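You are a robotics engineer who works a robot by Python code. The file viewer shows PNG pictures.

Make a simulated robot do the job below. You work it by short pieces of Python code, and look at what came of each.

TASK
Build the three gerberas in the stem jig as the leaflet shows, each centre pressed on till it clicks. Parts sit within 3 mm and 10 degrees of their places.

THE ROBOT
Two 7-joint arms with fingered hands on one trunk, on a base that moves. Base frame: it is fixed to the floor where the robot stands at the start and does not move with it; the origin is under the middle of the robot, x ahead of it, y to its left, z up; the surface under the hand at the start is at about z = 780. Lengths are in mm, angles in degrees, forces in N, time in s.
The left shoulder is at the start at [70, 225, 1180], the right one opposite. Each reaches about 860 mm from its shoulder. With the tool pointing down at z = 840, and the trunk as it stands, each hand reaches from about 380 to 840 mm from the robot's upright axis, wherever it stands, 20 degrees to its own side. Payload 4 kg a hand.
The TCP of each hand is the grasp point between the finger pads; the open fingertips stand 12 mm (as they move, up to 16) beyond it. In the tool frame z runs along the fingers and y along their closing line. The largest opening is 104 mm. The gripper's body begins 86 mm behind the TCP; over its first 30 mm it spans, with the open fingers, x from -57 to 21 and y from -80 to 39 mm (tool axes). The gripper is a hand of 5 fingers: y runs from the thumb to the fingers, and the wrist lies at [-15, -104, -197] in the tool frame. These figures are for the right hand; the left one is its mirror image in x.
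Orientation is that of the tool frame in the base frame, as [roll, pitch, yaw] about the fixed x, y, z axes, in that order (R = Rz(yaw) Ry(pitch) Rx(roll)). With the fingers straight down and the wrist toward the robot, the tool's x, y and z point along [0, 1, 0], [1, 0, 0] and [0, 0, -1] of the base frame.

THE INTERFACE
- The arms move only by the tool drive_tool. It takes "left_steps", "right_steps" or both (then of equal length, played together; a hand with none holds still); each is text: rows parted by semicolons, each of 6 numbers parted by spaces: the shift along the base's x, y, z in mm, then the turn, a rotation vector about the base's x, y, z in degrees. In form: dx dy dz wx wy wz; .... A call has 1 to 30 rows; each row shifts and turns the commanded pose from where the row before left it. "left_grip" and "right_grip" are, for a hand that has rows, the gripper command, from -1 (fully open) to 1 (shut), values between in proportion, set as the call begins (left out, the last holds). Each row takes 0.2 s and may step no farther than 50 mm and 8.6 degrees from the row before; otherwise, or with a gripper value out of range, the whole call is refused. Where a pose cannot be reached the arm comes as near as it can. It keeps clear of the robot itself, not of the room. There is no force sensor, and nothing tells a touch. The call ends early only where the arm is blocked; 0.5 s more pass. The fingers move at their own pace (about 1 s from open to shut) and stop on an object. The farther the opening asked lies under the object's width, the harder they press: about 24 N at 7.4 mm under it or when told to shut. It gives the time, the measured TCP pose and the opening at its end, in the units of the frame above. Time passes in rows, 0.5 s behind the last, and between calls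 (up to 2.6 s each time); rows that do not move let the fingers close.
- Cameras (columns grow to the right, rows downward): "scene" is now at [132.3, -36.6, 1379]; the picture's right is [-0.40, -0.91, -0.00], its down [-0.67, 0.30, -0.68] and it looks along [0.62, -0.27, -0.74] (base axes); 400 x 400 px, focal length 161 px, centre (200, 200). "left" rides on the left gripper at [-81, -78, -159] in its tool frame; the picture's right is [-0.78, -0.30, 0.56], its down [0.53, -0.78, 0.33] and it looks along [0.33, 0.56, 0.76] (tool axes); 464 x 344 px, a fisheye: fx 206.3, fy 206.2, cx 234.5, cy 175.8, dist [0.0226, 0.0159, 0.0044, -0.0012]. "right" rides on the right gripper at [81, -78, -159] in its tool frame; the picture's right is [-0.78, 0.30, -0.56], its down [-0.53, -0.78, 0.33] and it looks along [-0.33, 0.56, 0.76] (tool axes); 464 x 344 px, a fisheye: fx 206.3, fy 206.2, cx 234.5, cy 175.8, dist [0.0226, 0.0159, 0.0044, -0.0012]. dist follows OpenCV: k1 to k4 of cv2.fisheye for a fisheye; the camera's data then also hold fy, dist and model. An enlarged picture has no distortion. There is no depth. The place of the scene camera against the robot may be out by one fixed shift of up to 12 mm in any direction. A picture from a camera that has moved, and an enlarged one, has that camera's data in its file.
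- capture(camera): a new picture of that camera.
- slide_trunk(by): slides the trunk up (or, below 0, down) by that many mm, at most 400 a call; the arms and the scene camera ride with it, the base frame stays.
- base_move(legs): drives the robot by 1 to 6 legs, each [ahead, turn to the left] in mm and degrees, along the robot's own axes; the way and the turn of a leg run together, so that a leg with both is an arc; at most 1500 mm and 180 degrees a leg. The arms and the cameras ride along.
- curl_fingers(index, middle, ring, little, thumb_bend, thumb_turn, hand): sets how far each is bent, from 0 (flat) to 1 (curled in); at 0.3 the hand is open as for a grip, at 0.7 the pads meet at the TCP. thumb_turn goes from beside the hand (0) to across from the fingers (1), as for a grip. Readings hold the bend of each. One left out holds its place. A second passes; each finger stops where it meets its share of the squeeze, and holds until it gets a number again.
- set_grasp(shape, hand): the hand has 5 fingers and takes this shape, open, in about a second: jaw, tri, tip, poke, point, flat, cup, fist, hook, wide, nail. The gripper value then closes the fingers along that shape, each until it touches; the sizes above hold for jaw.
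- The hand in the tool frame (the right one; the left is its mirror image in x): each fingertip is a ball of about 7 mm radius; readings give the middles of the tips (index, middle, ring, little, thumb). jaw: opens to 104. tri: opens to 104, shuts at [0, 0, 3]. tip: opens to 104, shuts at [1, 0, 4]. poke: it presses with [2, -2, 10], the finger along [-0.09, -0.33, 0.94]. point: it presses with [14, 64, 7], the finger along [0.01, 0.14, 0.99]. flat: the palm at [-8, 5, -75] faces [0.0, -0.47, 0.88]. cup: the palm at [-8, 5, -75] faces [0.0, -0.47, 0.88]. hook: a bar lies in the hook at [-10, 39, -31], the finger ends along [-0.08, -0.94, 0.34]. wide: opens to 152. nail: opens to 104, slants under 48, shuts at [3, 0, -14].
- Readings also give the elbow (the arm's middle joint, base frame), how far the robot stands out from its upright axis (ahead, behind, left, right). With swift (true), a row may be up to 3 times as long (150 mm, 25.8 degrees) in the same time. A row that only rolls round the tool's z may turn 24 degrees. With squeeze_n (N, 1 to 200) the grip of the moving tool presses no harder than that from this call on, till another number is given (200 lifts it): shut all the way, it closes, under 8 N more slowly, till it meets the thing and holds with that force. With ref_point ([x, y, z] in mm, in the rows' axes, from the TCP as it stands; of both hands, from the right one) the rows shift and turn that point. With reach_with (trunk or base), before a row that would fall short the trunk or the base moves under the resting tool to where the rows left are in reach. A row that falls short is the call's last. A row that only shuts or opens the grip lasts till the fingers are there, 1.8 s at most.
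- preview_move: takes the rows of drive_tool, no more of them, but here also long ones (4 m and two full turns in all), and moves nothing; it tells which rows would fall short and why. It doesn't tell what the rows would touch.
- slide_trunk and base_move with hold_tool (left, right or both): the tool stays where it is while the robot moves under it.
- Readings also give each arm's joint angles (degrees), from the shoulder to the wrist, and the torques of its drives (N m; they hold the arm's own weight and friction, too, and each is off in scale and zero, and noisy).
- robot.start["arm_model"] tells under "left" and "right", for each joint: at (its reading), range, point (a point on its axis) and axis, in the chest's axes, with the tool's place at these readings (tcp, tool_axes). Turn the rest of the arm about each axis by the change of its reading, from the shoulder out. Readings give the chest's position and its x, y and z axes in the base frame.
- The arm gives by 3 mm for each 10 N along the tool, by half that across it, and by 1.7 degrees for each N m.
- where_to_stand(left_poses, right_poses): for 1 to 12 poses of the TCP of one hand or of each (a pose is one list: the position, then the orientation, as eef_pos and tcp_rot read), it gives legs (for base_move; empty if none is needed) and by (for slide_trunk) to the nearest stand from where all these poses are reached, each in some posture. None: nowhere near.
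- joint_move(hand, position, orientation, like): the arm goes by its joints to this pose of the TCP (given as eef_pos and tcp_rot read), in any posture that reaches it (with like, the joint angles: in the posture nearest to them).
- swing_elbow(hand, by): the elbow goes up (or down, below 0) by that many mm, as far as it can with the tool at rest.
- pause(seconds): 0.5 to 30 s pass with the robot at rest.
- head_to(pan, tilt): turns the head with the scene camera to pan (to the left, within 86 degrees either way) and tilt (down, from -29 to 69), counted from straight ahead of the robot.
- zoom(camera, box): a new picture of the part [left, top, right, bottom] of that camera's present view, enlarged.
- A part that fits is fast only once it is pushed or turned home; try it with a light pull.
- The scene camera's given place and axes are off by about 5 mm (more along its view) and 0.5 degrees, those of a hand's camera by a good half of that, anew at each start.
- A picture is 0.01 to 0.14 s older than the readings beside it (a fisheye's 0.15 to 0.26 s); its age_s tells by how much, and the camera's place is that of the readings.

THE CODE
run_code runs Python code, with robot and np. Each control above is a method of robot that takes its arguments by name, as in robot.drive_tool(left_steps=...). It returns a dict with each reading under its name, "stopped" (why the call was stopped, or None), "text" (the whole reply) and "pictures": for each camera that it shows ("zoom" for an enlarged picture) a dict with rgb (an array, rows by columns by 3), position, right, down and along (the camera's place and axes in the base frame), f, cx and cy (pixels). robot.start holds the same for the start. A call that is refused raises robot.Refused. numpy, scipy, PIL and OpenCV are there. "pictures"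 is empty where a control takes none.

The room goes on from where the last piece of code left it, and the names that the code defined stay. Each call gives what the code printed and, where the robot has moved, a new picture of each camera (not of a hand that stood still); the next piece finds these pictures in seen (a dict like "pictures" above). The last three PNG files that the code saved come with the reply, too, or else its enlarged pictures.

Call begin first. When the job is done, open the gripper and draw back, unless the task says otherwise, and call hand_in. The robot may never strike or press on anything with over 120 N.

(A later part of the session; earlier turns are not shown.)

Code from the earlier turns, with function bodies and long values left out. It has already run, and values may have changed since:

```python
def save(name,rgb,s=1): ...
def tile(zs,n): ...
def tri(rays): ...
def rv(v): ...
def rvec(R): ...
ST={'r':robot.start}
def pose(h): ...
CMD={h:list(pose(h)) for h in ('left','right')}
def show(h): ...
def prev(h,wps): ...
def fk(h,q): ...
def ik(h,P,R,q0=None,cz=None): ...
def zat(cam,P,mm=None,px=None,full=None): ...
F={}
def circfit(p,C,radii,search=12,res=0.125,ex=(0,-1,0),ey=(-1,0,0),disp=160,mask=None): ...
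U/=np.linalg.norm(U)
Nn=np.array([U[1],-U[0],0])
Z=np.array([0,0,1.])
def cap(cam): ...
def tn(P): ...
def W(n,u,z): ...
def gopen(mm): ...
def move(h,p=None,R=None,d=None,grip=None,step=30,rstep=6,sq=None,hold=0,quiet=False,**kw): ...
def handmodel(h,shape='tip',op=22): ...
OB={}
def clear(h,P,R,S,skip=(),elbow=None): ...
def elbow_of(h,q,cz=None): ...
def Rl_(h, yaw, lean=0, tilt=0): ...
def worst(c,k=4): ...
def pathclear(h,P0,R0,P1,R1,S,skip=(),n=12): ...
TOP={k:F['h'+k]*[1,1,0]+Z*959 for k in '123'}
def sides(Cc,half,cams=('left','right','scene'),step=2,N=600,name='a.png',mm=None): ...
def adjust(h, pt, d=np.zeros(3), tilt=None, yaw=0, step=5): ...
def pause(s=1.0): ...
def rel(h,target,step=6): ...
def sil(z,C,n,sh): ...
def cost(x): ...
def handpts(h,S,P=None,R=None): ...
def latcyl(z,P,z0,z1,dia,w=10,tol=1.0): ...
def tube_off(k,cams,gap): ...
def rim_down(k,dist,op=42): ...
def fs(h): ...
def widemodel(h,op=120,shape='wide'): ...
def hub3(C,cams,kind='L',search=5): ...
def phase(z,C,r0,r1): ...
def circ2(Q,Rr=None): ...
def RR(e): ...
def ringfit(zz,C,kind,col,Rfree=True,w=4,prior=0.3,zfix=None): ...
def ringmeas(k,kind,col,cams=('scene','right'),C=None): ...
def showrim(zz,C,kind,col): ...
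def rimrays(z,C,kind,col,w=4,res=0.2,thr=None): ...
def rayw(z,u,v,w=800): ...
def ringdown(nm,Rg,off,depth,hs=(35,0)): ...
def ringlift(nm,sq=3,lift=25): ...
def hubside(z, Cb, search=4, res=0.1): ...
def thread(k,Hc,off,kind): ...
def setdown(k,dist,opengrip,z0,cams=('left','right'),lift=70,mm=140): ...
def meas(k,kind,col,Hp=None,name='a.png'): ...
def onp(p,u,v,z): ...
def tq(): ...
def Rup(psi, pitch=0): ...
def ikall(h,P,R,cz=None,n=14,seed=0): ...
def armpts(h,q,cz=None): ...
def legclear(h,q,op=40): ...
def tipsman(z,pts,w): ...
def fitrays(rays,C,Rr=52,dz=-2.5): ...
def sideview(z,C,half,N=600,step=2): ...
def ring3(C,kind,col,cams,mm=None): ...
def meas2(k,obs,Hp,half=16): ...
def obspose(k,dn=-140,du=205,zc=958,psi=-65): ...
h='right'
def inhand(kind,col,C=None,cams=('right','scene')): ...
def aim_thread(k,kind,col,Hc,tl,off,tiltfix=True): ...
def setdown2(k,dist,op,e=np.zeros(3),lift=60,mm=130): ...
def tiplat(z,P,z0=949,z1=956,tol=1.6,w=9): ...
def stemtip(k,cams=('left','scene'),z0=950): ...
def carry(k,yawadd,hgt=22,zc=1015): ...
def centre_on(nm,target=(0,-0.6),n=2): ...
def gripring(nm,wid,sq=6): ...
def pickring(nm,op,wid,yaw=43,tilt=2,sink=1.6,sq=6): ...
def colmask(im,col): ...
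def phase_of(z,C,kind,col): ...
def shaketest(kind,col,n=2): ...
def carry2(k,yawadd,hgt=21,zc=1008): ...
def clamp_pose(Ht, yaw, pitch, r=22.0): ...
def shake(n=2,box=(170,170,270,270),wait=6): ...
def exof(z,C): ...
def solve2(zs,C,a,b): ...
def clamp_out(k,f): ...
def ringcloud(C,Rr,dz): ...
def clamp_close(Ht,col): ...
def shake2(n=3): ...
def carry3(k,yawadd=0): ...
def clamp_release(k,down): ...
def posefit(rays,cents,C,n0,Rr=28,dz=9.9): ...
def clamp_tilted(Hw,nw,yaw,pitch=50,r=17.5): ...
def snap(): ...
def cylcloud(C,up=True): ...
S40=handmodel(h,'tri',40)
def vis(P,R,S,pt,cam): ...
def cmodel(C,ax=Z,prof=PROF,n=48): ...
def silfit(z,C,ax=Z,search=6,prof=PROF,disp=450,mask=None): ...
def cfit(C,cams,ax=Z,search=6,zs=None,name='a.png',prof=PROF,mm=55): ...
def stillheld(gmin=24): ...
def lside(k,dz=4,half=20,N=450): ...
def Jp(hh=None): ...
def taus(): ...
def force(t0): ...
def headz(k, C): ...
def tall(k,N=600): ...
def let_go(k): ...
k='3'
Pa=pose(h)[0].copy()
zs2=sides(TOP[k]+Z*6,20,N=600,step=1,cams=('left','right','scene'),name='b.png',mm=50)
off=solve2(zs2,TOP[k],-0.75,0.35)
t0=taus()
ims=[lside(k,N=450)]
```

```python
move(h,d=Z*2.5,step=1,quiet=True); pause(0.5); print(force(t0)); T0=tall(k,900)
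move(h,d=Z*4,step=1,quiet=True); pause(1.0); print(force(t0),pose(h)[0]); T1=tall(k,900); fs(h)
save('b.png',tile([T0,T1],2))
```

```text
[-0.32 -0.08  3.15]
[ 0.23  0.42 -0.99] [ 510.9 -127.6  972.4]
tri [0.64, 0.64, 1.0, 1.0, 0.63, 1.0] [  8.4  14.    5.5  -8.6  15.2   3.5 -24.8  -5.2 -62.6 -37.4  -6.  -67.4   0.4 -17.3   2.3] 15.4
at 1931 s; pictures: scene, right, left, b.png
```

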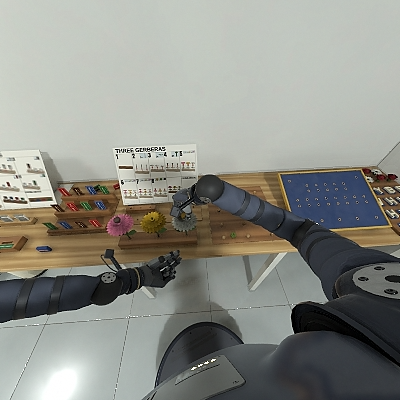

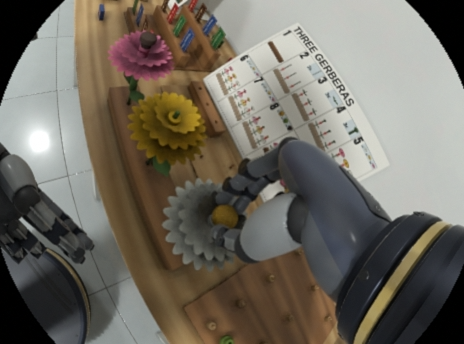

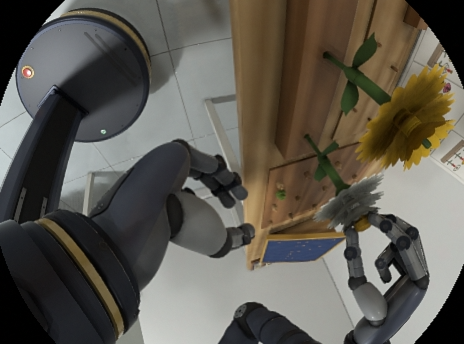

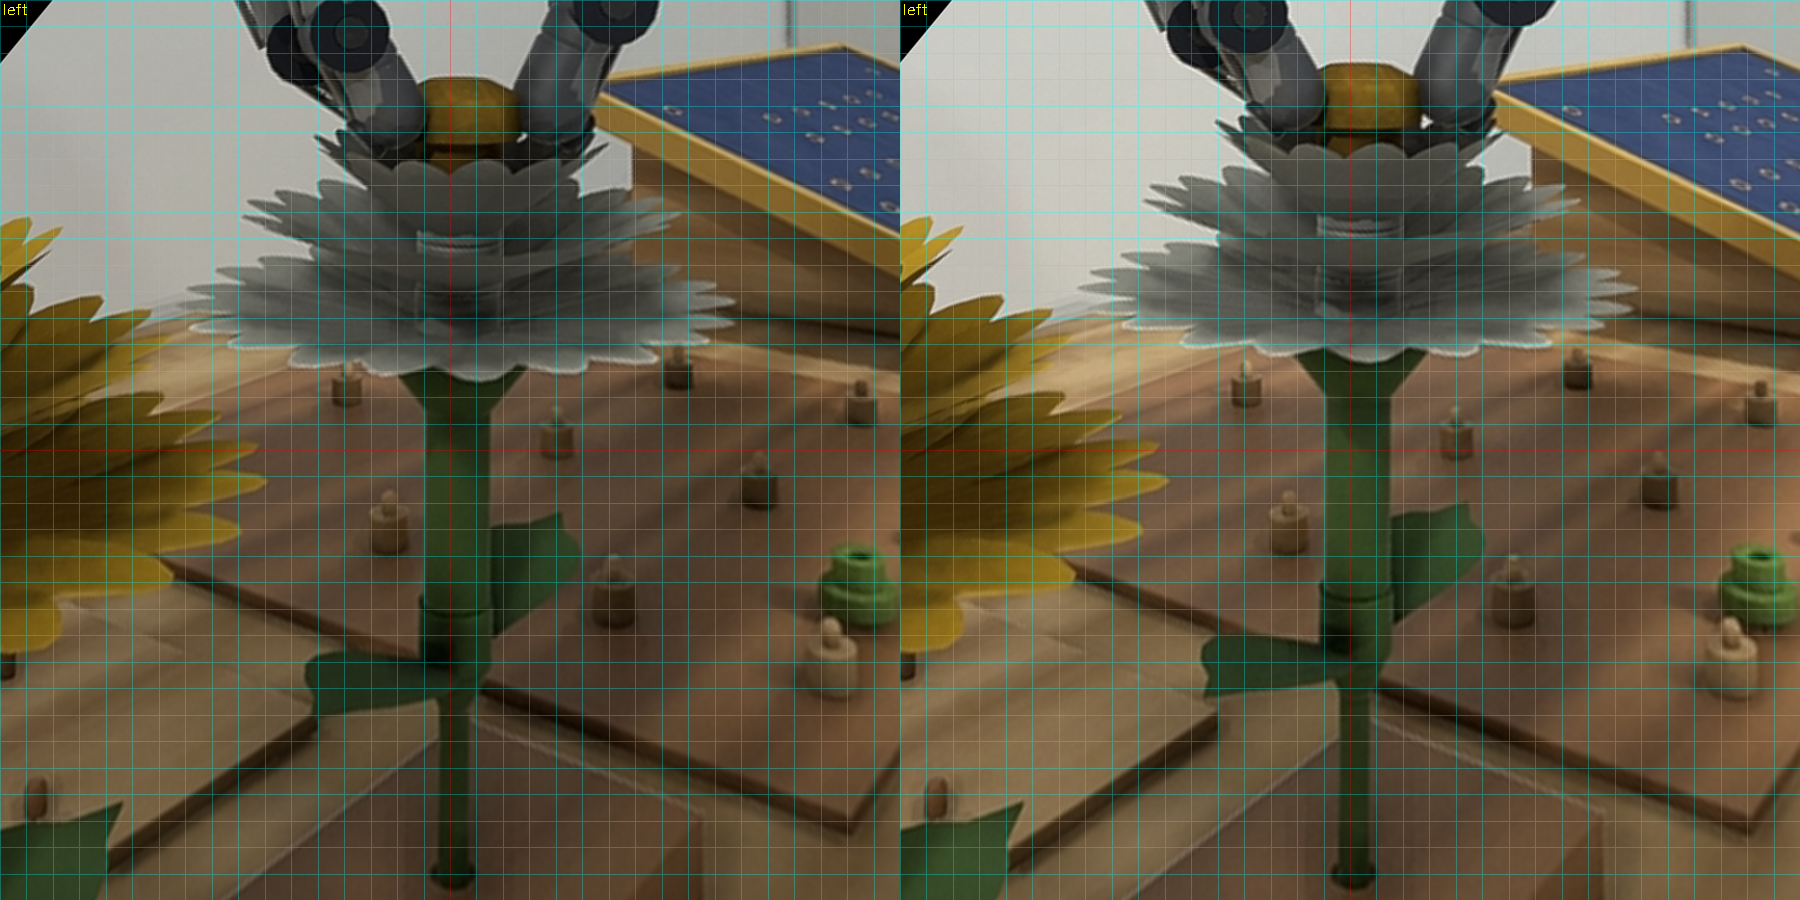

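```python
exl=exof(cap('left'),F['h3'])
move(h,d=-exl*1.2,step=0.6,quiet=True); pause(1.5); T1=tall(k,900)
t0=taus(); move(h,d=-Z*3.0,step=1,quiet=True); pause(0.6); print(force(t0),pose(h)[0]); T2=tall(k,900)
save('b.png',tile([T1,T2],2))
Cb3=let_go('3')
```

```text
[0.12 0.02 0.5 ] [ 512.9 -127.7  969.4]
left score 0.47 on plane  miss [-0.46 -0.39  0.37]
right score 0.40 on plane [-0.02 -0.58] miss [-0.02 -0.58  0.01]
scene score 0.40 on plane [ 0.46 -1.45] miss [ 0.35 -1.47  0.14]
fit [ 0.03 -1.04  0.26] [0.02 0.49 0.48]
from hole [ 0.03 -1.04]
at 1940 s; pictures: scene, right, left, b.png, a.png
```

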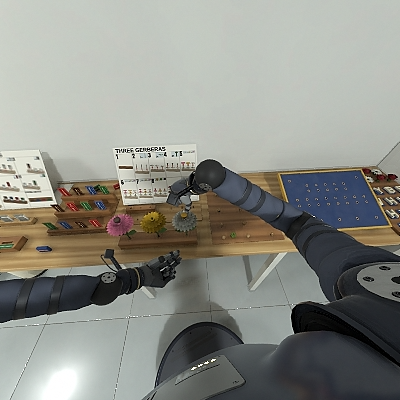

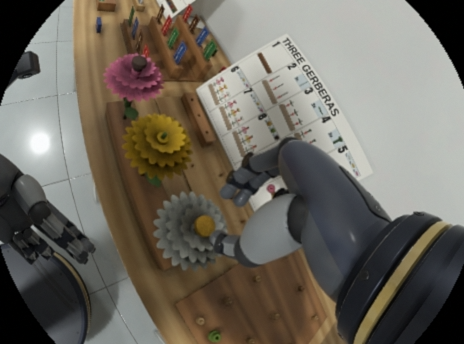

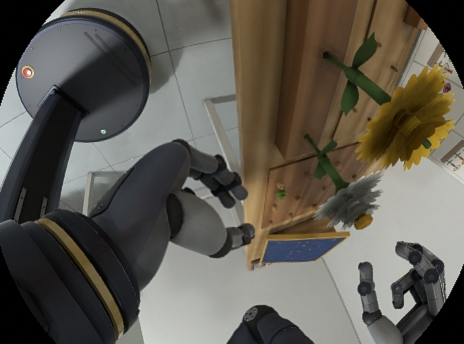

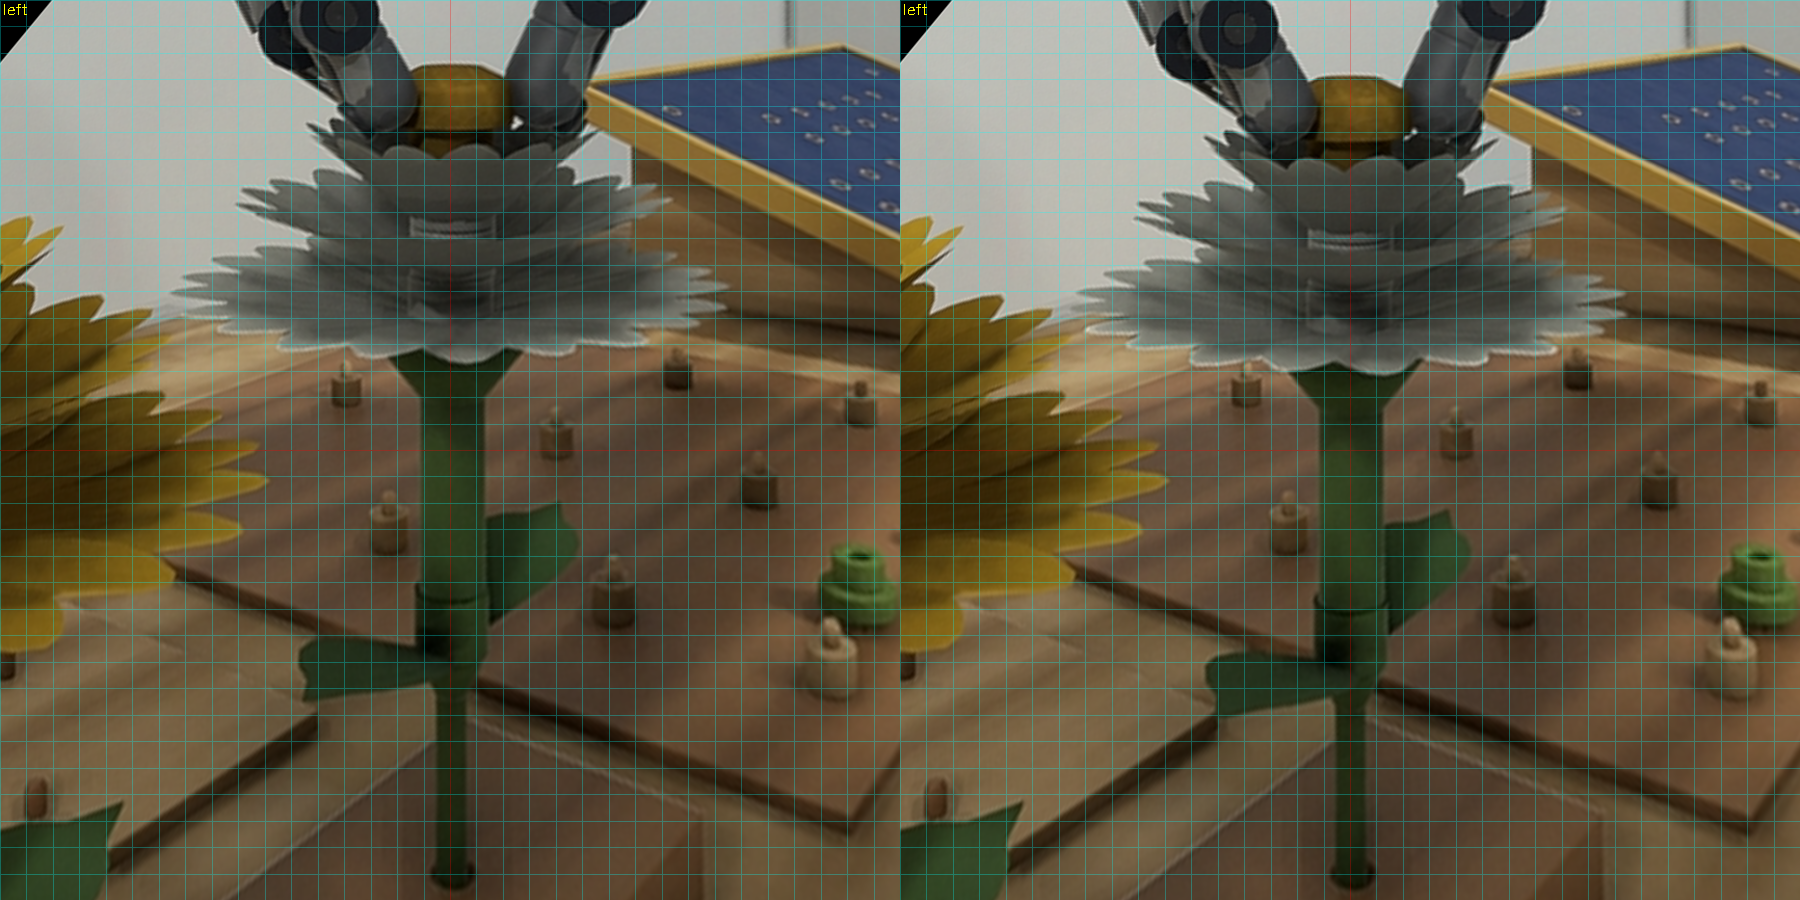

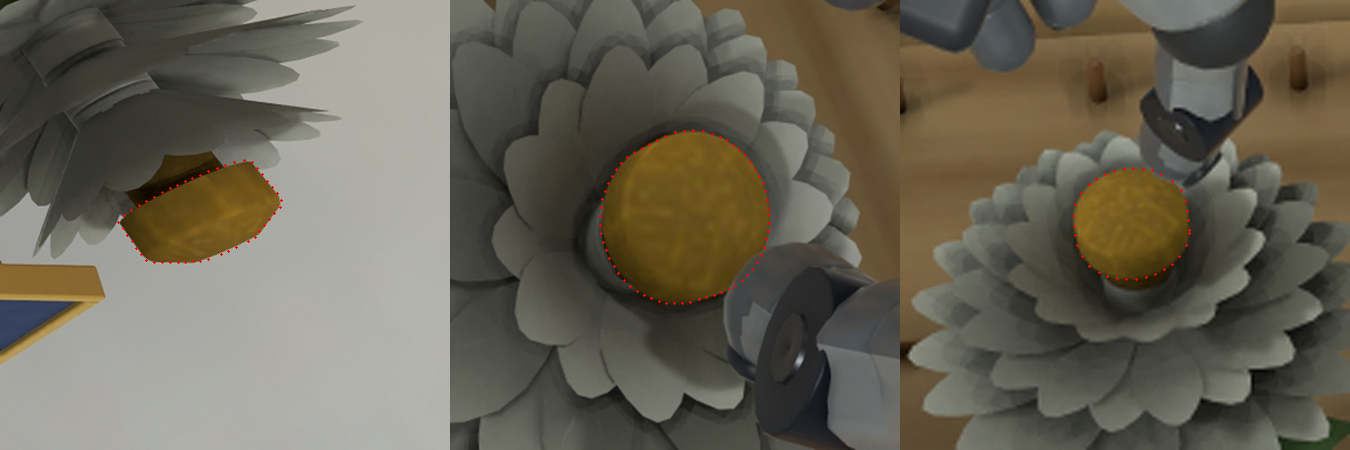

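```python
def firm_press(k,Cb,yaw,Fmax=14):
    Rg=Rl_(h,yaw)
    move(h,Cb*[1,1,0]+Z*1005,Rg,grip=1,sq=10,step=5,rstep=2,hold=4,quiet=True); pause(0.5); fs(h)
    tp=np.array(ST['r'][h+'_fingertips'])[[0,1,4]]; c=np.r_[tp[:,0].mean(),tp[:,1].mean(),0]
    Pg=Cb*[1,1,0]+Z*984-Rg@c
    rel(h,Pg+Z*6,step=4); rel(h,Pg,step=2); t0=taus()
    zs2=sides(Cb*[1,1,0]+Z*970,20,N=600,step=1,cams=('left','right','scene'),name='b.png',mm=50)
    return t0,zs2
t0,zs2=firm_press('3',Cb3,40)
```

```text
tri [0.7, 0.71, 0.99, 1.0, 0.7, 1.0] [  8.2   5.3   4.4 -10.2   2.9   4.7 -24.6  -6.3 -61.3 -35.5  -7.6 -66.9   0.2  -3.2   2.7] 0.0
right miss [-1.41 -0.2   0.1 ]
right miss [-0.96  0.6   0.5 ]
left ex [-0.81 -0.59] elev 5 dist 260
right ex [-0.09 -1.  ] elev 58 dist 202
scene ex [ 0.12 -0.99] elev 52 dist 615
at 1946 s; pictures: scene, right, b.png
```

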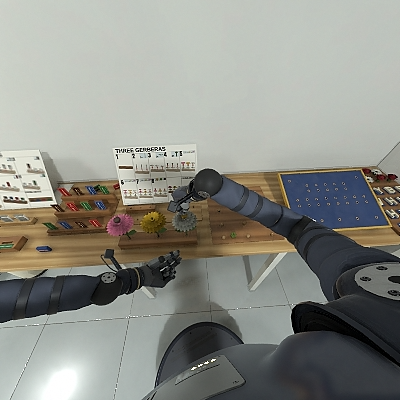

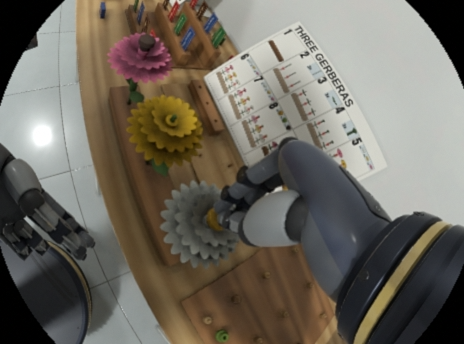

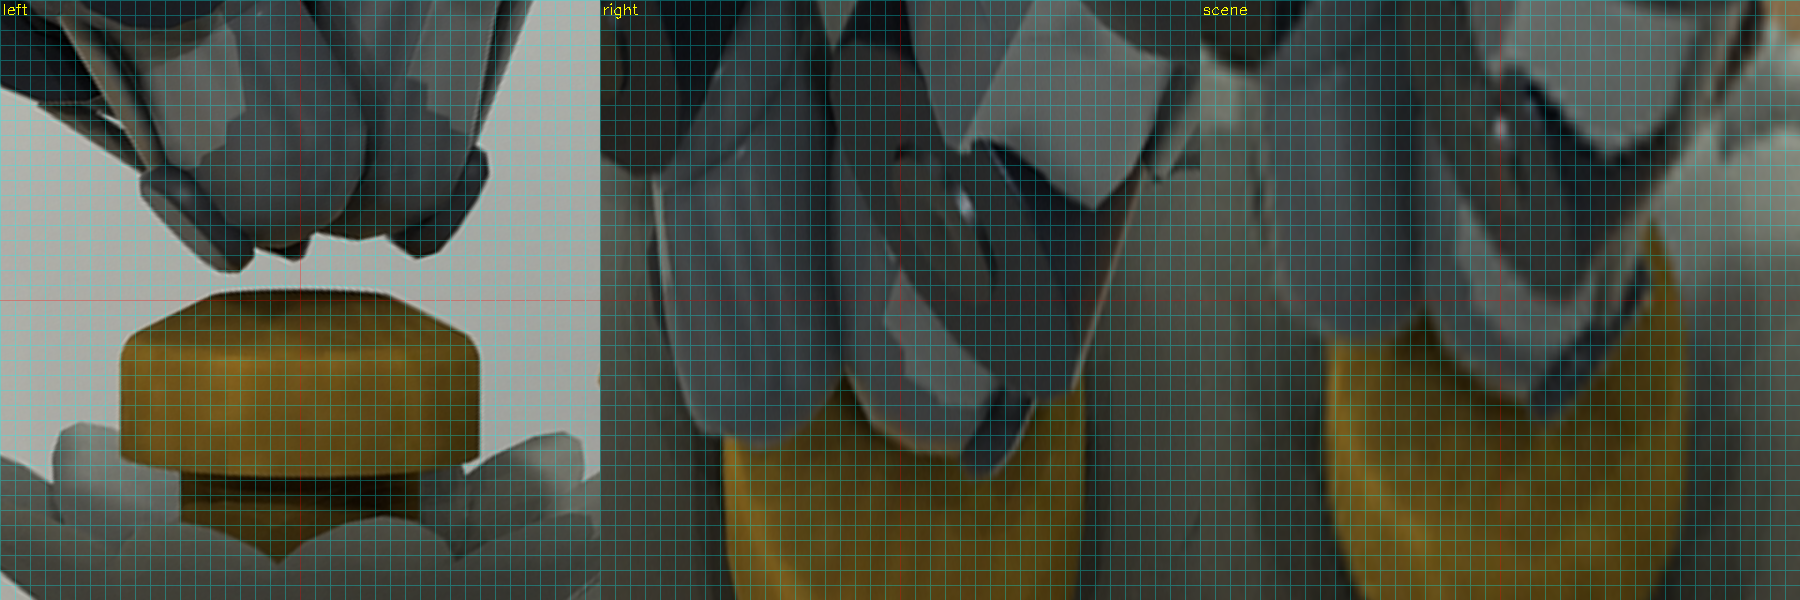

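```python
def press_steps(k,Cb,t0,Fmax=14,first=2.5):
    move(h,d=-Z*first,step=1,quiet=True); ims=[]; tp0=np.array(ST['r'][h+'_fingertips'])[[0,1,4]]
    for i in range(11):
        move(h,d=-Z*1.4,step=1,quiet=True); pause(0.5); Fv=force(t0); tp=np.array(ST['r'][h+'_fingertips'])[[0,1,4]]
        print(pose(h)[0],Fv,tp.ravel()); ims.append(headz(k,Cb*[1,1,0]+Z*964))
        if Fv[2]>Fmax or np.hypot(*Fv[:2])>2.5 or np.abs(tp.mean(0)-tp0.mean(0))[:2].max()>3: break
    n_=i+1
    move(h,d=Z*(first+1.4*n_),step=1.5,quiet=True); move(h,d=Z*30,step=8,quiet=True); pause(0.7); ims.append(headz(k,Cb*[1,1,0]+Z*964))
    save('b.png',tile(ims[-8:],4))
    Cb=cfit(F['h'+k]*[1,1,0]+Z*950,('left','right','scene'),search=6); print('from hole',tn(Cb-F['h'+k])[:2]); return Cb
Cb3=press_steps('3',Cb3,t0)
```

```text
[ 509.  -128.2  981.4] [0.28 0.32 0.65] [  8.2   5.3   4.4 -10.2   2.9   4.7   0.2  -3.2   2.7]
[ 509.3 -128.2  981.2] [-0.16 -0.18  2.59] [  8.2   5.3   4.4 -10.    1.5   2.9   0.2  -3.2   2.7]
[ 509.3 -128.1  981.1] [-0.22 -0.34  4.33] [  8.2   5.3   4.4 -10.    1.5   2.9   0.2  -3.2   2.7]
[ 509.1 -128.6  980.8] [-0.74 -0.55  7.5 ] [  8.2   5.3   4.4 -10.    1.5   2.9   0.2  -3.2   2.7]
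[ 509.3 -128.3  980.8] [-0.63 -0.48  8.85] [  8.2   5.3   4.4 -10.    1.5   2.9   0.2  -3.2   2.7]
[ 509.4 -127.9  980.7] [-0.67 -0.48 10.48] [  8.2   5.3   4.4 -10.    1.5   2.9   0.2  -3.2   2.7]
[ 509.4 -129.1  980.3] [-1.24 -0.94 14.  ] [  8.2   5.3   4.4 -10.    1.5   2.9   0.2  -3.2   2.7]
[ 509.3 -129.1  980.3] [-1.5  -0.84 15.56] [  8.2   5.3   4.4 -10.    1.5   2.9   0.2  -3.2   2.7]
left score 0.47 on plane  miss [0.27 0.16 0.3 ]
right score 0.42 on plane [-0.12 -1.53] miss [-0.13 -1.53  0.01]
scene score 0.42 on plane [ 0.16 -1.46] miss [ 0.16 -1.46 -0.01]
fit [ 0.5  -1.31 -0.17] [0.74 0.54 0.21]
from hole [ 0.5  -1.31]
at 1964 s; pictures: scene, right, b.png, a.png
```

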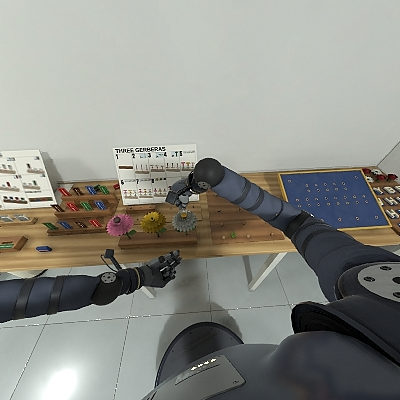

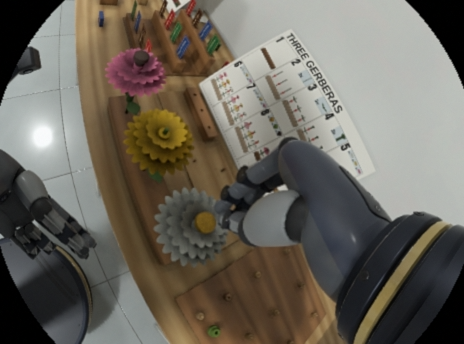

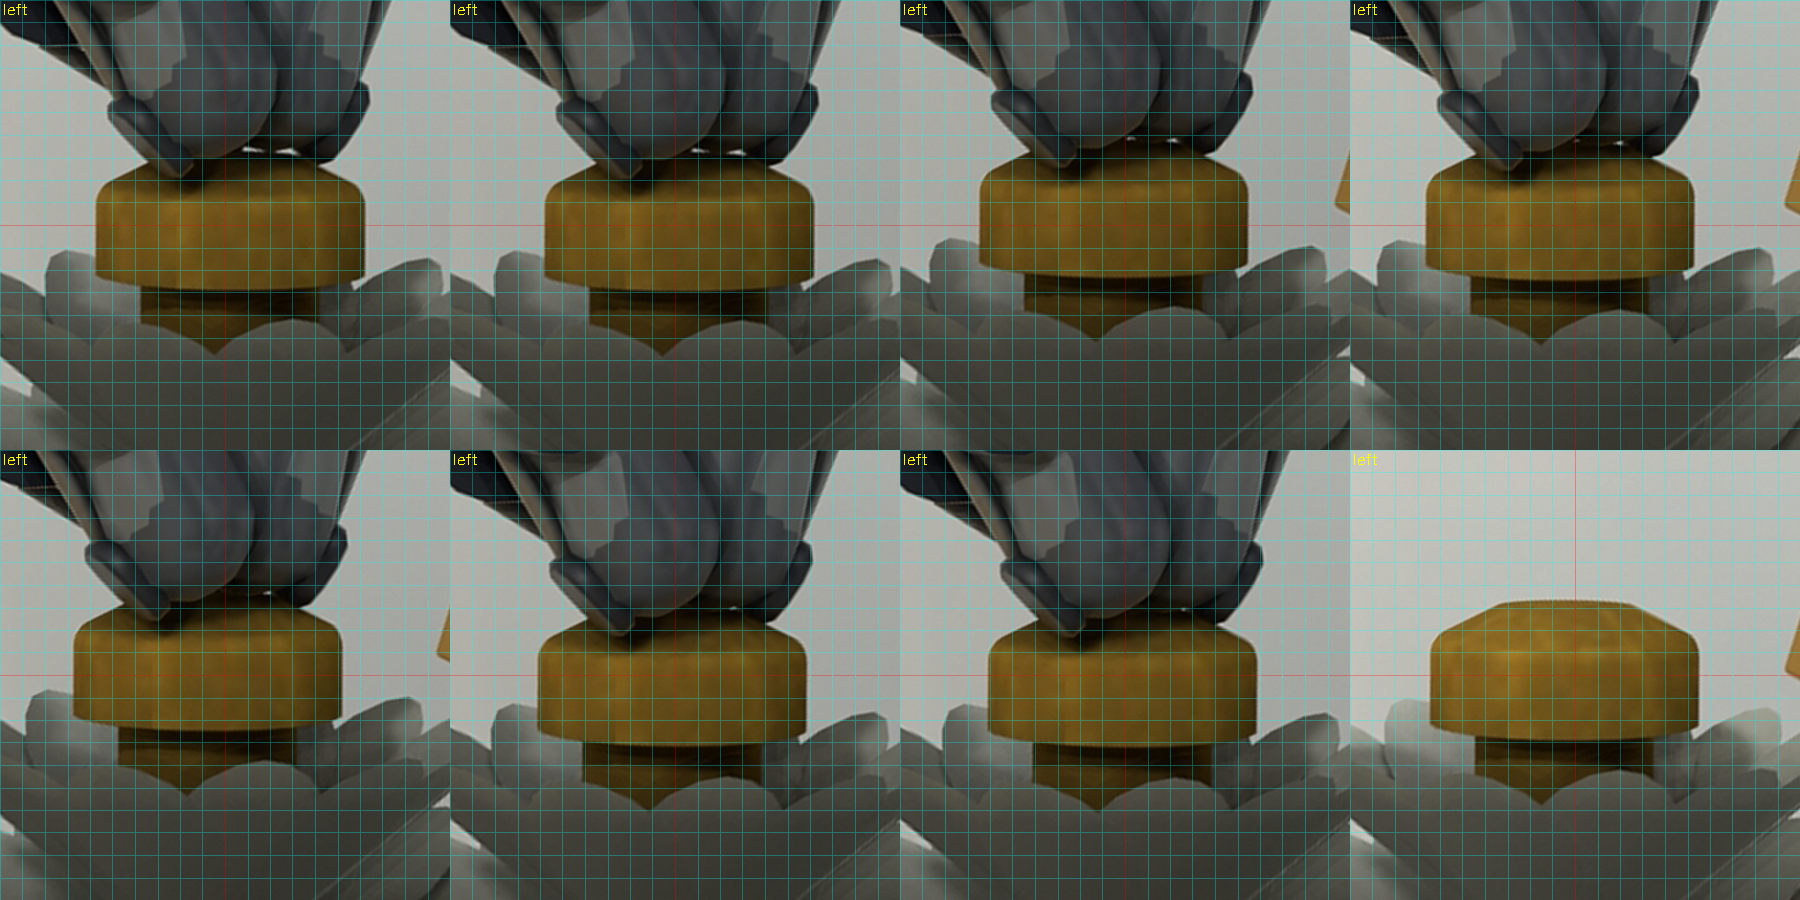

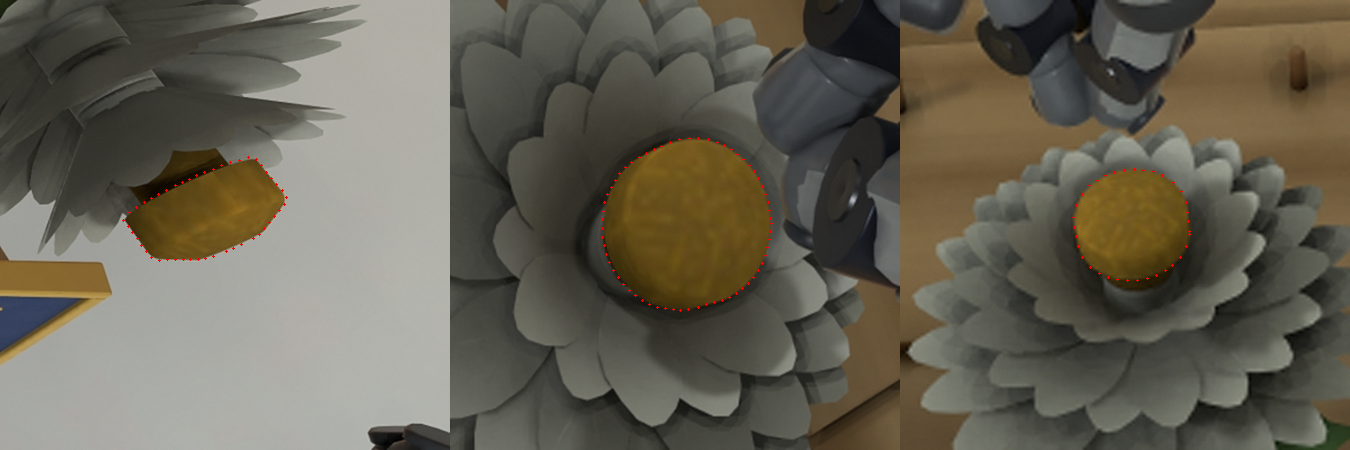

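```python
OB['C3']=cylcloud(Cb3); OB.pop('Co',None)
SL=handmodel('left','tri',12); SRt=handmodel('right','tip',40); SR=handmodel('right','tri',12); SLt=handmodel('left','tip',40)
Gp=F['Cg']+Z*21
for cz in (1256,1150,1080):
    for yaw in (-20,-40,-60):
        Rg=Rl_('left',yaw); q=ik('left',Gp,Rg,q0=[50,10,-50,70,30,-60,0],cz=cz)
        print('Lpick',cz,yaw,q,worst(clear('left',Gp,Rg,SL,skip=('Cg',),elbow=elbow_of('left',q[0],cz)),4))
```

```text
Lpick 1256 -20 (array([ 49., -23., -90.,  54.,  21., -53.,  52.]), 22.9, 0) [('table', 12.0), ('pegs', 27.4), ('L3', 101.8), ('M3', 106.1)]
Lpick 1256 -40 (array([ 52., -23., -90.,  50.,  39., -43.,  23.]), 14.0, 0) [('table', 12.0), ('pegs', 23.3), ('L3', 81.5), ('M3', 82.1)]
Lpick 1256 -60 (array([ 55., -23., -90.,  45.,  64., -39., -13.]), 17.9, 0) [('table', 12.0), ('pegs', 19.6), ('M3', 57.4), ('S3', 59.2)]
Lpick 1150 -20 (array([ 63., -23., -90.,  65.,  34., -64.,  55.]), 13.5, 0) [('table', 12.0), ('pegs', 27.4), ('L3', 101.8), ('M3', 106.1)]
Lpick 1150 -40 (array([ 66., -23., -90.,  60.,  49., -53.,  29.]), 1.2, 0) [('table', 12.0), ('pegs', 23.3), ('L3', 81.5), ('M3', 83.5)]
Lpick 1150 -60 (array([ 68., -23., -90.,  53.,  71., -48.,  -4.]), 1.9, 0) [('table', 12.0), ('pegs', 19.6), ('M3', 57.4), ('S3', 59.3)]
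Lpick 1080 -20 (array([ 75., -23., -90.,  69.,  45., -67.,  58.]), 12.2, 0) [('table', 12.0), ('pegs', 27.4), ('L3', 101.8), ('M3', 109.6)]
Lpick 1080 -40 (array([ 75., -23., -88.,  64.,  56., -58.,  32.]), 0.0, 0) [('table', 12.0), ('pegs', 23.3), ('L3', 81.5), ('M3', 83.7)]
Lpick 1080 -60 (array([ 76., -22., -86.,  58.,  74., -54.,   0.]), 0.0, 1) [('table', 12.0), ('pegs', 19.6), ('M3', 57.4), ('S3', 59.3)]
at 1964 s; pictures: none, as the robot has not moved
```

```python
def frame(z,ydir):
    z=z/np.linalg.norm(z); y=ydir-z*(ydir@z); y/=np.linalg.norm(y); return np.c_[np.cross(y,z),y,z]
def axis_(al,el): return np.cos(np.radians(el))*(np.cos(np.radians(al))*Nn+np.sin(np.radians(al))*U)+np.sin(np.radians(el))*Z
def hclear(PL,RL,SL,PR,RR_,SR):
    A=PL+SL[:,:3]@RL.T; B=PR+SR[:,:3]@RR_.T
    return (np.linalg.norm(A[:,None]-B[None],axis=2)-SL[:,3][:,None]-SR[:,3][None]).min()
res=[]
for (n_,u_,z_) in ((560,-90,950),(560,-90,990),(540,-70,970),(590,-80,970)):
  for al in (70,90,110):
    for el in (15,35,55):
        a=axis_(al,el); B=W(n_,u_,z_)  # boss end
        hz=np.cross(a,Z); hz/=np.linalg.norm(hz)   # horizontal, pointing away from the robot for al=90
        for nm,yg,yr in (('gH-rV',hz,Z),('gV-rH',-Z,hz),('gV-rV',-Z,Z)):
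            Rg=frame(a,yg); Rr=frame(-a,yr); Pg=B-a*0.7; Pr=B+a*18
            qg=ik('right',Pg,Rg,q0=[0,40,-30,90,0,30,60]); qr=ik('left',Pr,Rr,q0=[50,20,-70,90,0,0,-30])
            if qg[1]>1 or qr[1]>1: continue
            cg=worst(clear('right',Pg,Rg,SR,skip=('Cg',),elbow=elbow_of('right',qg[0])),1)[0]; cr=worst(clear('left',Pr,Rr,SLt,skip=('Cg',),elbow=elbow_of('left',qr[0])),1)[0]
            res.append((min(qg[2],qr[2],cg[1],cr[1]),nm,(n_,u_,z_),al,el,qg[0],qr[0],cg,cr))
for nm in ('gH-rV','gV-rH','gV-rV'):
    for r_ in sorted([r for r in res if r[1]==nm],key=lambda r:-r[0])[:6]: print(*r_)
```

```text
25 gH-rV (560, -90, 990) 110 35 [ 30.  55. -74.  70.  42.  75. 134.] [ 56.   2. -79.  64. -18.  31.  73.] ('pegs', 27.4) ('C3', 26.4)
7 gH-rV (560, -90, 990) 90 35 [ 12.  55. -55.  83.  52.  64. 112.] [ 64. -16. -80.  21. -17.  72.  72.] ('table', 35.3) ('S2', 31.6)
4.6 gH-rV (590, -80, 970) 110 35 [ 33.  48. -76.  57.  40.  78. 138.] [ 57.  -3. -79.  50. -15.  39.  68.] ('pegs', 13.3) ('S2', 4.6)
4.5 gH-rV (540, -70, 970) 90 35 [ 10.  51. -55.  83.  50.  64. 110.] [ 61.  -8. -80.  35. -19.  68.  72.] ('table', 15.3) ('S2', 4.5)
3.6 gH-rV (540, -70, 970) 110 35 [ 26.  52. -73.  71.  40.  74. 130.] [ 52.   6. -78.  69. -21.  31.  73.] ('pegs', 3.6) ('S2', 12.4)
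-9.6 gH-rV (560, -90, 990) 90 55 [ 10.  41. -48.  73.  49.  75. 124.] [ 71. -12. -83.  39. -36.  58.  92.] ('table', -9.6) ('S3', 66.8)
26 gV-rH (560, -90, 990) 90 35 [  3.  33.   8.  81. 120. -82.  90.] [ 58.   3. -76.  81.  48. -33.  77.] ('L3', 91.1) ('S3', 43.2)
24 gV-rH (590, -80, 970) 90 35 [ 10.  31.   4.  70. 118. -84.  86.] [ 59.   1. -78.  71.  58. -27.  66.] ('pegs', 81.0) ('C3', 37.8)
17 gV-rH (560, -90, 990) 110 35 [ 22.  41. -16.  60. 131. -98.  79.] [ 47.  -1. -71.  91.  10. -51. 106.] ('L3', 92.2) ('S3', 39.0)
15 gV-rH (560, -90, 990) 70 15 [-12.  37.  13. 108.  95. -58. 119.] [ 50.  -8. -57.  50. 112. -47.  -1.] ('L3', 92.6) ('S3', 19.9)
12.2 gV-rH (540, -70, 970) 90 35 [ -0.  30.   7.  83. 118. -80.  88.] [ 52.   7. -74.  86.  46. -34.  74.] ('L3', 63.4) ('S3', 12.2)
12 gV-rH (590, -80, 970) 110 35 [  32.   37.  -21.   44.  128. -103.   74.] [ 48.  -2. -71.  83.  12. -45. 104.] ('pegs', 81.6) ('S3', 25.4)
17 gV-rV (560, -90, 990) 110 35 [ 22.  41. -16.  60. 131. -98.  79.] [ 56.   2. -79.  64. -18.  31.  73.] ('L3', 92.2) ('C3', 26.4)
12.4 gV-rV (540, -70, 970) 110 35 [ 18.  39. -15.  64. 129. -95.  79.] [ 52.   6. -78.  69. -21.  31.  73.] ('L3', 62.6) ('S2', 12.4)
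7 gV-rV (560, -90, 990) 90 35 [  3.  33.   8.  81. 120. -82.  90.] [ 64. -16. -80.  21. -17.  72.  72.] ('L3', 91.1) ('S2', 31.6)
4.6 gV-rV (590, -80, 970) 110 35 [  32.   37.  -21.   44.  128. -103.   74.] [ 57.  -3. -79.  50. -15.  39.  68.] ('pegs', 81.6) ('S2', 4.6)
4.5 gV-rV (540, -70, 970) 90 35 [ -0.  30.   7.  83. 118. -80.  88.] [ 61.  -8. -80.  35. -19.  68.  72.] ('L3', 63.4) ('S2', 4.5)
-11.1 gV-rV (560, -90, 950) 110 35 [  25.   38.  -19.   51.  129. -101.   72.] [ 53.  -0. -79.  57. -17.  35.  67.] ('pegs', 61.8) ('C3', -11.1)
at 1964 s; pictures: none, as the robot has not moved
```

```python
Rg=Rl_(h,0); Pg=F['Cg']+Z*21
wps=[(W(560,30,1030),Rl_(h,25,0,20)),(W(580,-70,1030),Rl_(h,15,0,42)),(W(545,-155,920),Rl_(h,5,0,30)),(Pg+Z*45,Rg)]
prev(h,wps)
p0,R0=CMD[h]
for p1,R1 in wps:
    print(pathclear(h,p0,R0,p1,R1,S40)); p0,R0=p1,R1
print(worst(clear(h,Pg,Rg,S40,skip=('Cg',))))
for p1,R1 in wps: move(h,p1,R1,step=22,rstep=4,grip=gopen(30))
rel(h,Pg+Z*40); fs(h)
PROF_G=[(0,5),(2.8,11.3),(3.6,12),(10.9,12),(20.2,8)]
zz=[zat(c,F['Cg']+Z*14,mm=55) for c in ('left','right','scene')]
rs=[];ims=[]
for z in zz:
    Hh,sc,d=circfit(z,F['Cg']+Z*20.2,[(8,0),(3.4,1)],search=6,res=0.1,disp=450); print(z['cam'],tn(Hh-F['Cg']),round(sc,2)); ims.append(d)
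    rs.append((z['position'],(Hh-z['position'])/np.linalg.norm(Hh-z['position'])))
print(tn(tri(rs)[0]-F['Cg']),tri(rs)[1]); save('a.png',tile(ims,3))
```

```text
every row is in reach
right fingertips at the last pose, as now bent (base frame): [[439.0, -321.0, 848.0], [430.0, -336.0, 848.0], [418.0, -349.0, 918.0], [414.0, -360.0, 923.0], [429.0, -326.0, 849.0]]
[('C3', 41.2), ('S3', 45.3), ('stem3', 51.8), ('M3', 59.5), ('L3', 76.4)]
[('C3', 50.0), ('S3', 51.3), ('stem3', 61.8), ('M3', 63.4), ('L3', 78.4)]
[('Cg', 90.4), ('pegs', 98.7), ('L3', 106.4), ('M3', 106.6), ('S3', 107.3)]
[('Cg', 40.1), ('pegs', 54.9), ('table', 57.0), ('M3', 116.4), ('L3', 117.0)]
[('table', 12.0), ('pegs', 34.5), ('L3', 93.1), ('M3', 98.6)]
right t 1969.5 pos [ 534.9 -164.3 1028.5] err [-1.2   0.31 -1.5 ] rerr [ 0.49  0.14 -0.26] open 29.4 q [ 31.  39. -37. 129.  14. -81.  47.]
right t 1971.4 pos [ 518.2 -264.5 1028.8] err [-2.25  0.89 -1.2 ] rerr [0.52 0.16 0.24] open 29.4 q [  2.  53. -25. 134. -19. -58.  69.]
right t 1973.3 pos [ 456.4 -332.1  918.3] err [-1.93  1.04 -1.7 ] rerr [ 0.19 -0.05 -0.26] open 29.4 q [-17.  56. -18. 130. -24. -59.  80.]
right t 1975.2 pos [ 432.1 -326.9  851.1] err [-1.46 -0.28 -2.2 ] rerr [ 0.35  0.08 -0.26] open 29.4 q [ -2.  56. -24. 123.  15. -72.  66.]
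right miss [-0.21 -0.48  1.1 ]
tri [0.59, 0.59, 0.95, 0.96, 0.59, 1.0] [  8.3  22.7   4.3  -9.   22.4   3.9 -24.8  -7.5 -56.1 -36.1  -7.9 -62.   -0.4 -23.7   2.8] 29.4
left [ 1.84  5.31 20.2 ] 0.15
right [ 3.3   0.73 20.2 ] 0.23
scene [ 1.73  0.37 20.2 ] 0.21
[ 3.82 -0.31 17.58] [0.13 0.46 0.5 ]
at 1976 s; pictures: scene, right, left, a.png
```

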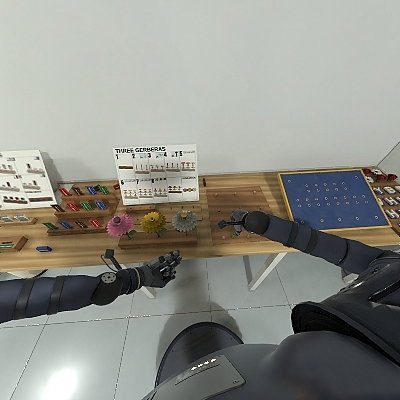

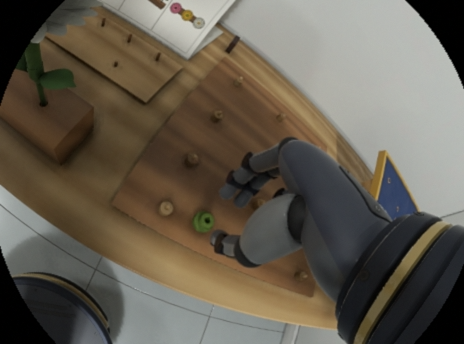

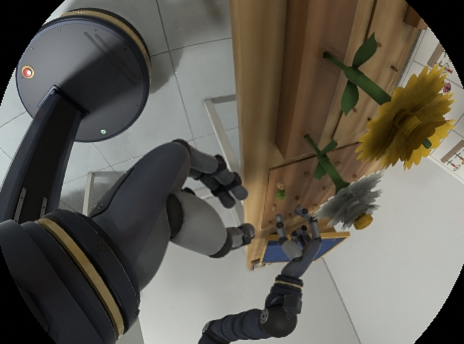

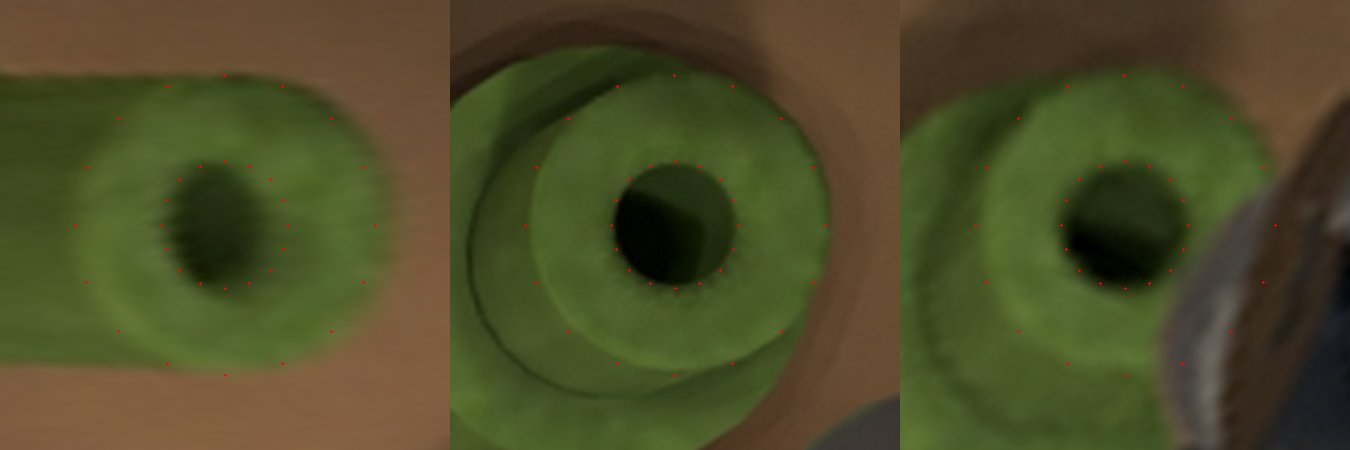

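```python
F['Cg']=F['Cg']+3.0*Nn+0.4*U
Pg=F['Cg']+Z*21
rel(h,Pg+Z*18,step=6); rel(h,Pg+Z*4,step=3); rel(h,Pg,step=1.5); fs(h); tq()
z=zat('right',F['Cg']+Z*18,mm=55); Hh,sc,d=circfit(z,F['Cg']+Z*19.5,[(8,0),(3.4,1)],search=4,res=0.1,disp=450); P,R=pose(h); print(R.T@(Hh-P),sc)
zs=sides(F['Cg']+Z*18,36,N=600,step=2,cams=('left',),name='a.png'); save('b.png',z['rgb'])
```

```text
right miss [ 1.21 -0.44 -1.1 ]
right miss [-0.74  0.23  1.3 ]
right miss [-0.94  0.48 -0.5 ]
tri [0.59, 0.59, 0.95, 0.96, 0.59, 1.0] [  8.3  22.7   4.3  -9.   22.4   3.9 -24.8  -7.5 -56.1 -36.1  -7.9 -62.   -0.4 -23.7   2.8] 29.4
[ 4.82  5.42  3.5   7.23 -0.36  0.43  0.14] [ 435.8 -326.5  807.8] [  8.3  22.7   4.3  -0.4 -23.7   2.8]
[-1.02  1.09  0.99] 0.21453142166137695
left ex [-0.94 -0.33] elev 23 dist 484
at 1981 s; pictures: scene, right, left, a.png, b.png
```

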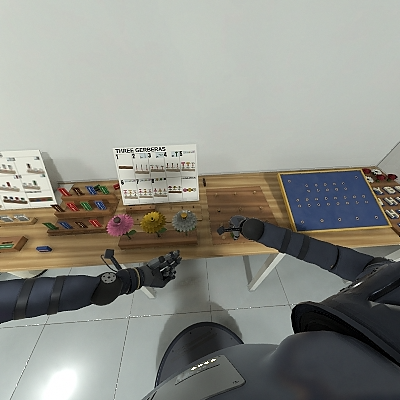

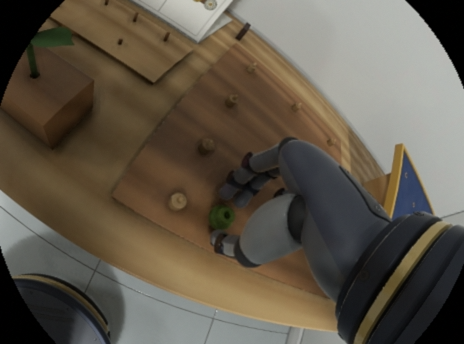

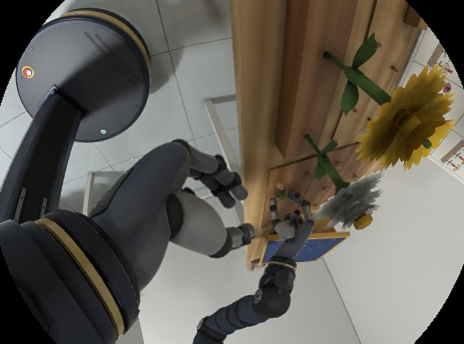

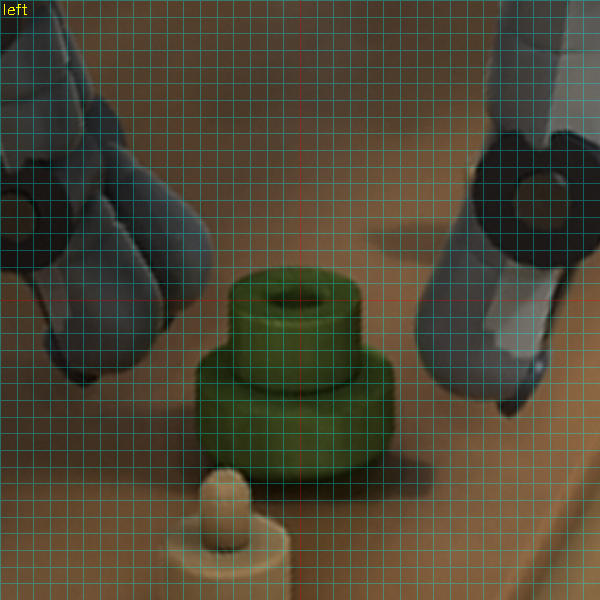

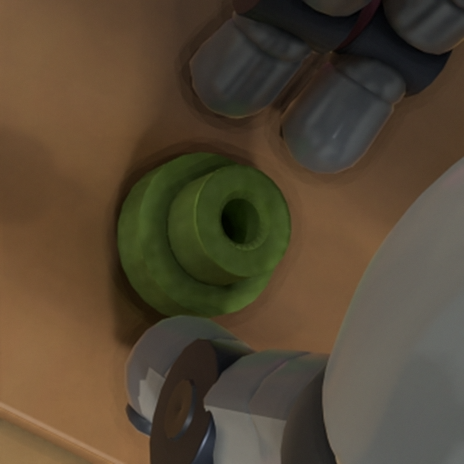

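```python
move(h,d=R@[-0.8,0.8,0.6],step=1,quiet=True)
aH=axis_(90,35); BH=W(575,-88,975); hz=np.cross(aH,Z); hz/=np.linalg.norm(hz)
RgH=frame(aH,-Z); RrH=frame(-aH,hz); PgH=BH-aH*0.9; PrH=BH+aH*18
def jpath(hh,qa,qb,Ps):
    out=[]
    for t,P in Ps: out.append((P,fk(hh,np.array(qa)+(np.array(qb)-np.array(qa))*t)[1]))
    return out
def simpath(hh,wps,S,skip=()):
    p0,R0=CMD[hh]; q=ST['r'][hh+'_joint angles']
    for p1,R1 in wps:
        w=rvec(R1@R0.T); best={}
        for t in np.linspace(0,1,7)[1:]:
            P=p0+(p1-p0)*t; R=rv(w*t)@R0; q,e,m=ik(hh,P,R,q0=q)
            for k_,v in clear(hh,P,R,S,skip,elbow_of(hh,q)).items(): best[k_]=min(best.get(k_,1e9),v)
        print(tn(p1),q,e,m,'rot %.0f'%np.linalg.norm(w),worst(best,3)); p0,R0=p1,R1
qLw=ik('left',PrH+aH*90,RrH,q0=[58,3,-76,81,48,-33,77])[0]; qL=ST['r']['left_joint angles']
wL=[(W(370,140,1000),CMD['left'][1])]+jpath('left',qL,qLw,[(.33,W(390,140,1060)),(.66,W(460,90,1090))])+[(PrH+aH*110,RrH)]
simpath('left',wL,SLt); prev('left',wL)
qgH=ik('right',PgH,RgH,q0=[3,33,8,81,120,-82,90])[0]; qR=ST['r']['right_joint angles']
wR=[(CMD[h][0]+Z*40,CMD[h][1])]+jpath('right',qR,qgH,[(.25,W(560,-160,880)),(.5,W(580,-150,920)),(.75,W(585,-135,950))])+[(PgH-aH*20,RgH),(PgH,RgH)]
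simpath('right',wR,SR,skip=('Cg',)); prev('right',wR)
```

```text
[ 370.  140. 1000.] [  98.   45. -134.  129.   11.   -9. -116.] 0.0 13 rot 0 [('L3', 84.2), ('table', 91.0), ('M3', 92.5)]
[ 390.  140. 1060.] [ 52.  47. -70. 140.  44. -48. -83.] 0.0 4 rot 79 [('L2', 112.2), ('M2', 116.6), ('L3', 122.4)]
[ 460.   90. 1090.] [ 65.  30. -69. 122.  49. -53.   3.] 0.0 22 rot 84 [('C3', 127.2), ('S3', 127.8), ('S2', 129.2)]
[ 575.     16.85 1048.42] [ 61.  13. -70.  85.  65. -37.  62.] 0.0 36 rot 91 [('C3', 74.5), ('S3', 76.8), ('M3', 86.0)]
every row is in reach
left fingertips at the last pose, as now bent (base frame): [[561.0, -194.0, 1053.0], [564.0, -186.0, 1039.0], [559.0, -122.0, 1059.0], [562.0, -111.0, 1054.0], [528.0, -177.0, 1047.0]]
[ 524.31 -156.35  848.59] [ 18.  67. -50. 121.  17. -68.  81.] 0.0 23 rot 0 [('table', 19.0), ('pegs', 29.8), ('L3', 92.8)]
[ 560. -160.  880.] [ 39.  71. -60. 107.  61. -62.  82.] 0.0 37 rot 35 [('pegs', 53.5), ('table', 56.2), ('M3', 114.0)]
[ 580. -150.  920.] [ 36.  69. -48.  90.  97. -65.  76.] 0.0 50 rot 36 [('pegs', 74.5), ('table', 82.4), ('L3', 146.7)]
[ 585. -135.  950.] [ 16.  56. -15.  77. 112. -78.  78.] 0.0 37 rot 37 [('pegs', 102.3), ('table', 114.2), ('L3', 136.6)]
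[ 575.   -105.12  963.01] [  7.  33.   6.  71. 120. -85.  84.] 0.0 30 rot 37 [('pegs', 81.0), ('board', 88.6), ('table', 93.6)]
[575.   -88.74 974.48] [  7.  32.   6.  74. 119. -83.  87.] 0.0 32 rot 0 [('pegs', 81.7), ('L3', 87.8), ('board', 91.8)]
every row is in reach
right fingertips at the last pose, as now bent (base frame): [[520.0, -269.0, 957.0], [504.0, -263.0, 957.0], [467.0, -319.0, 947.0], [454.0, -321.0, 944.0], [504.0, -291.0, 994.0]]
at 1982 s; pictures: scene, left
```

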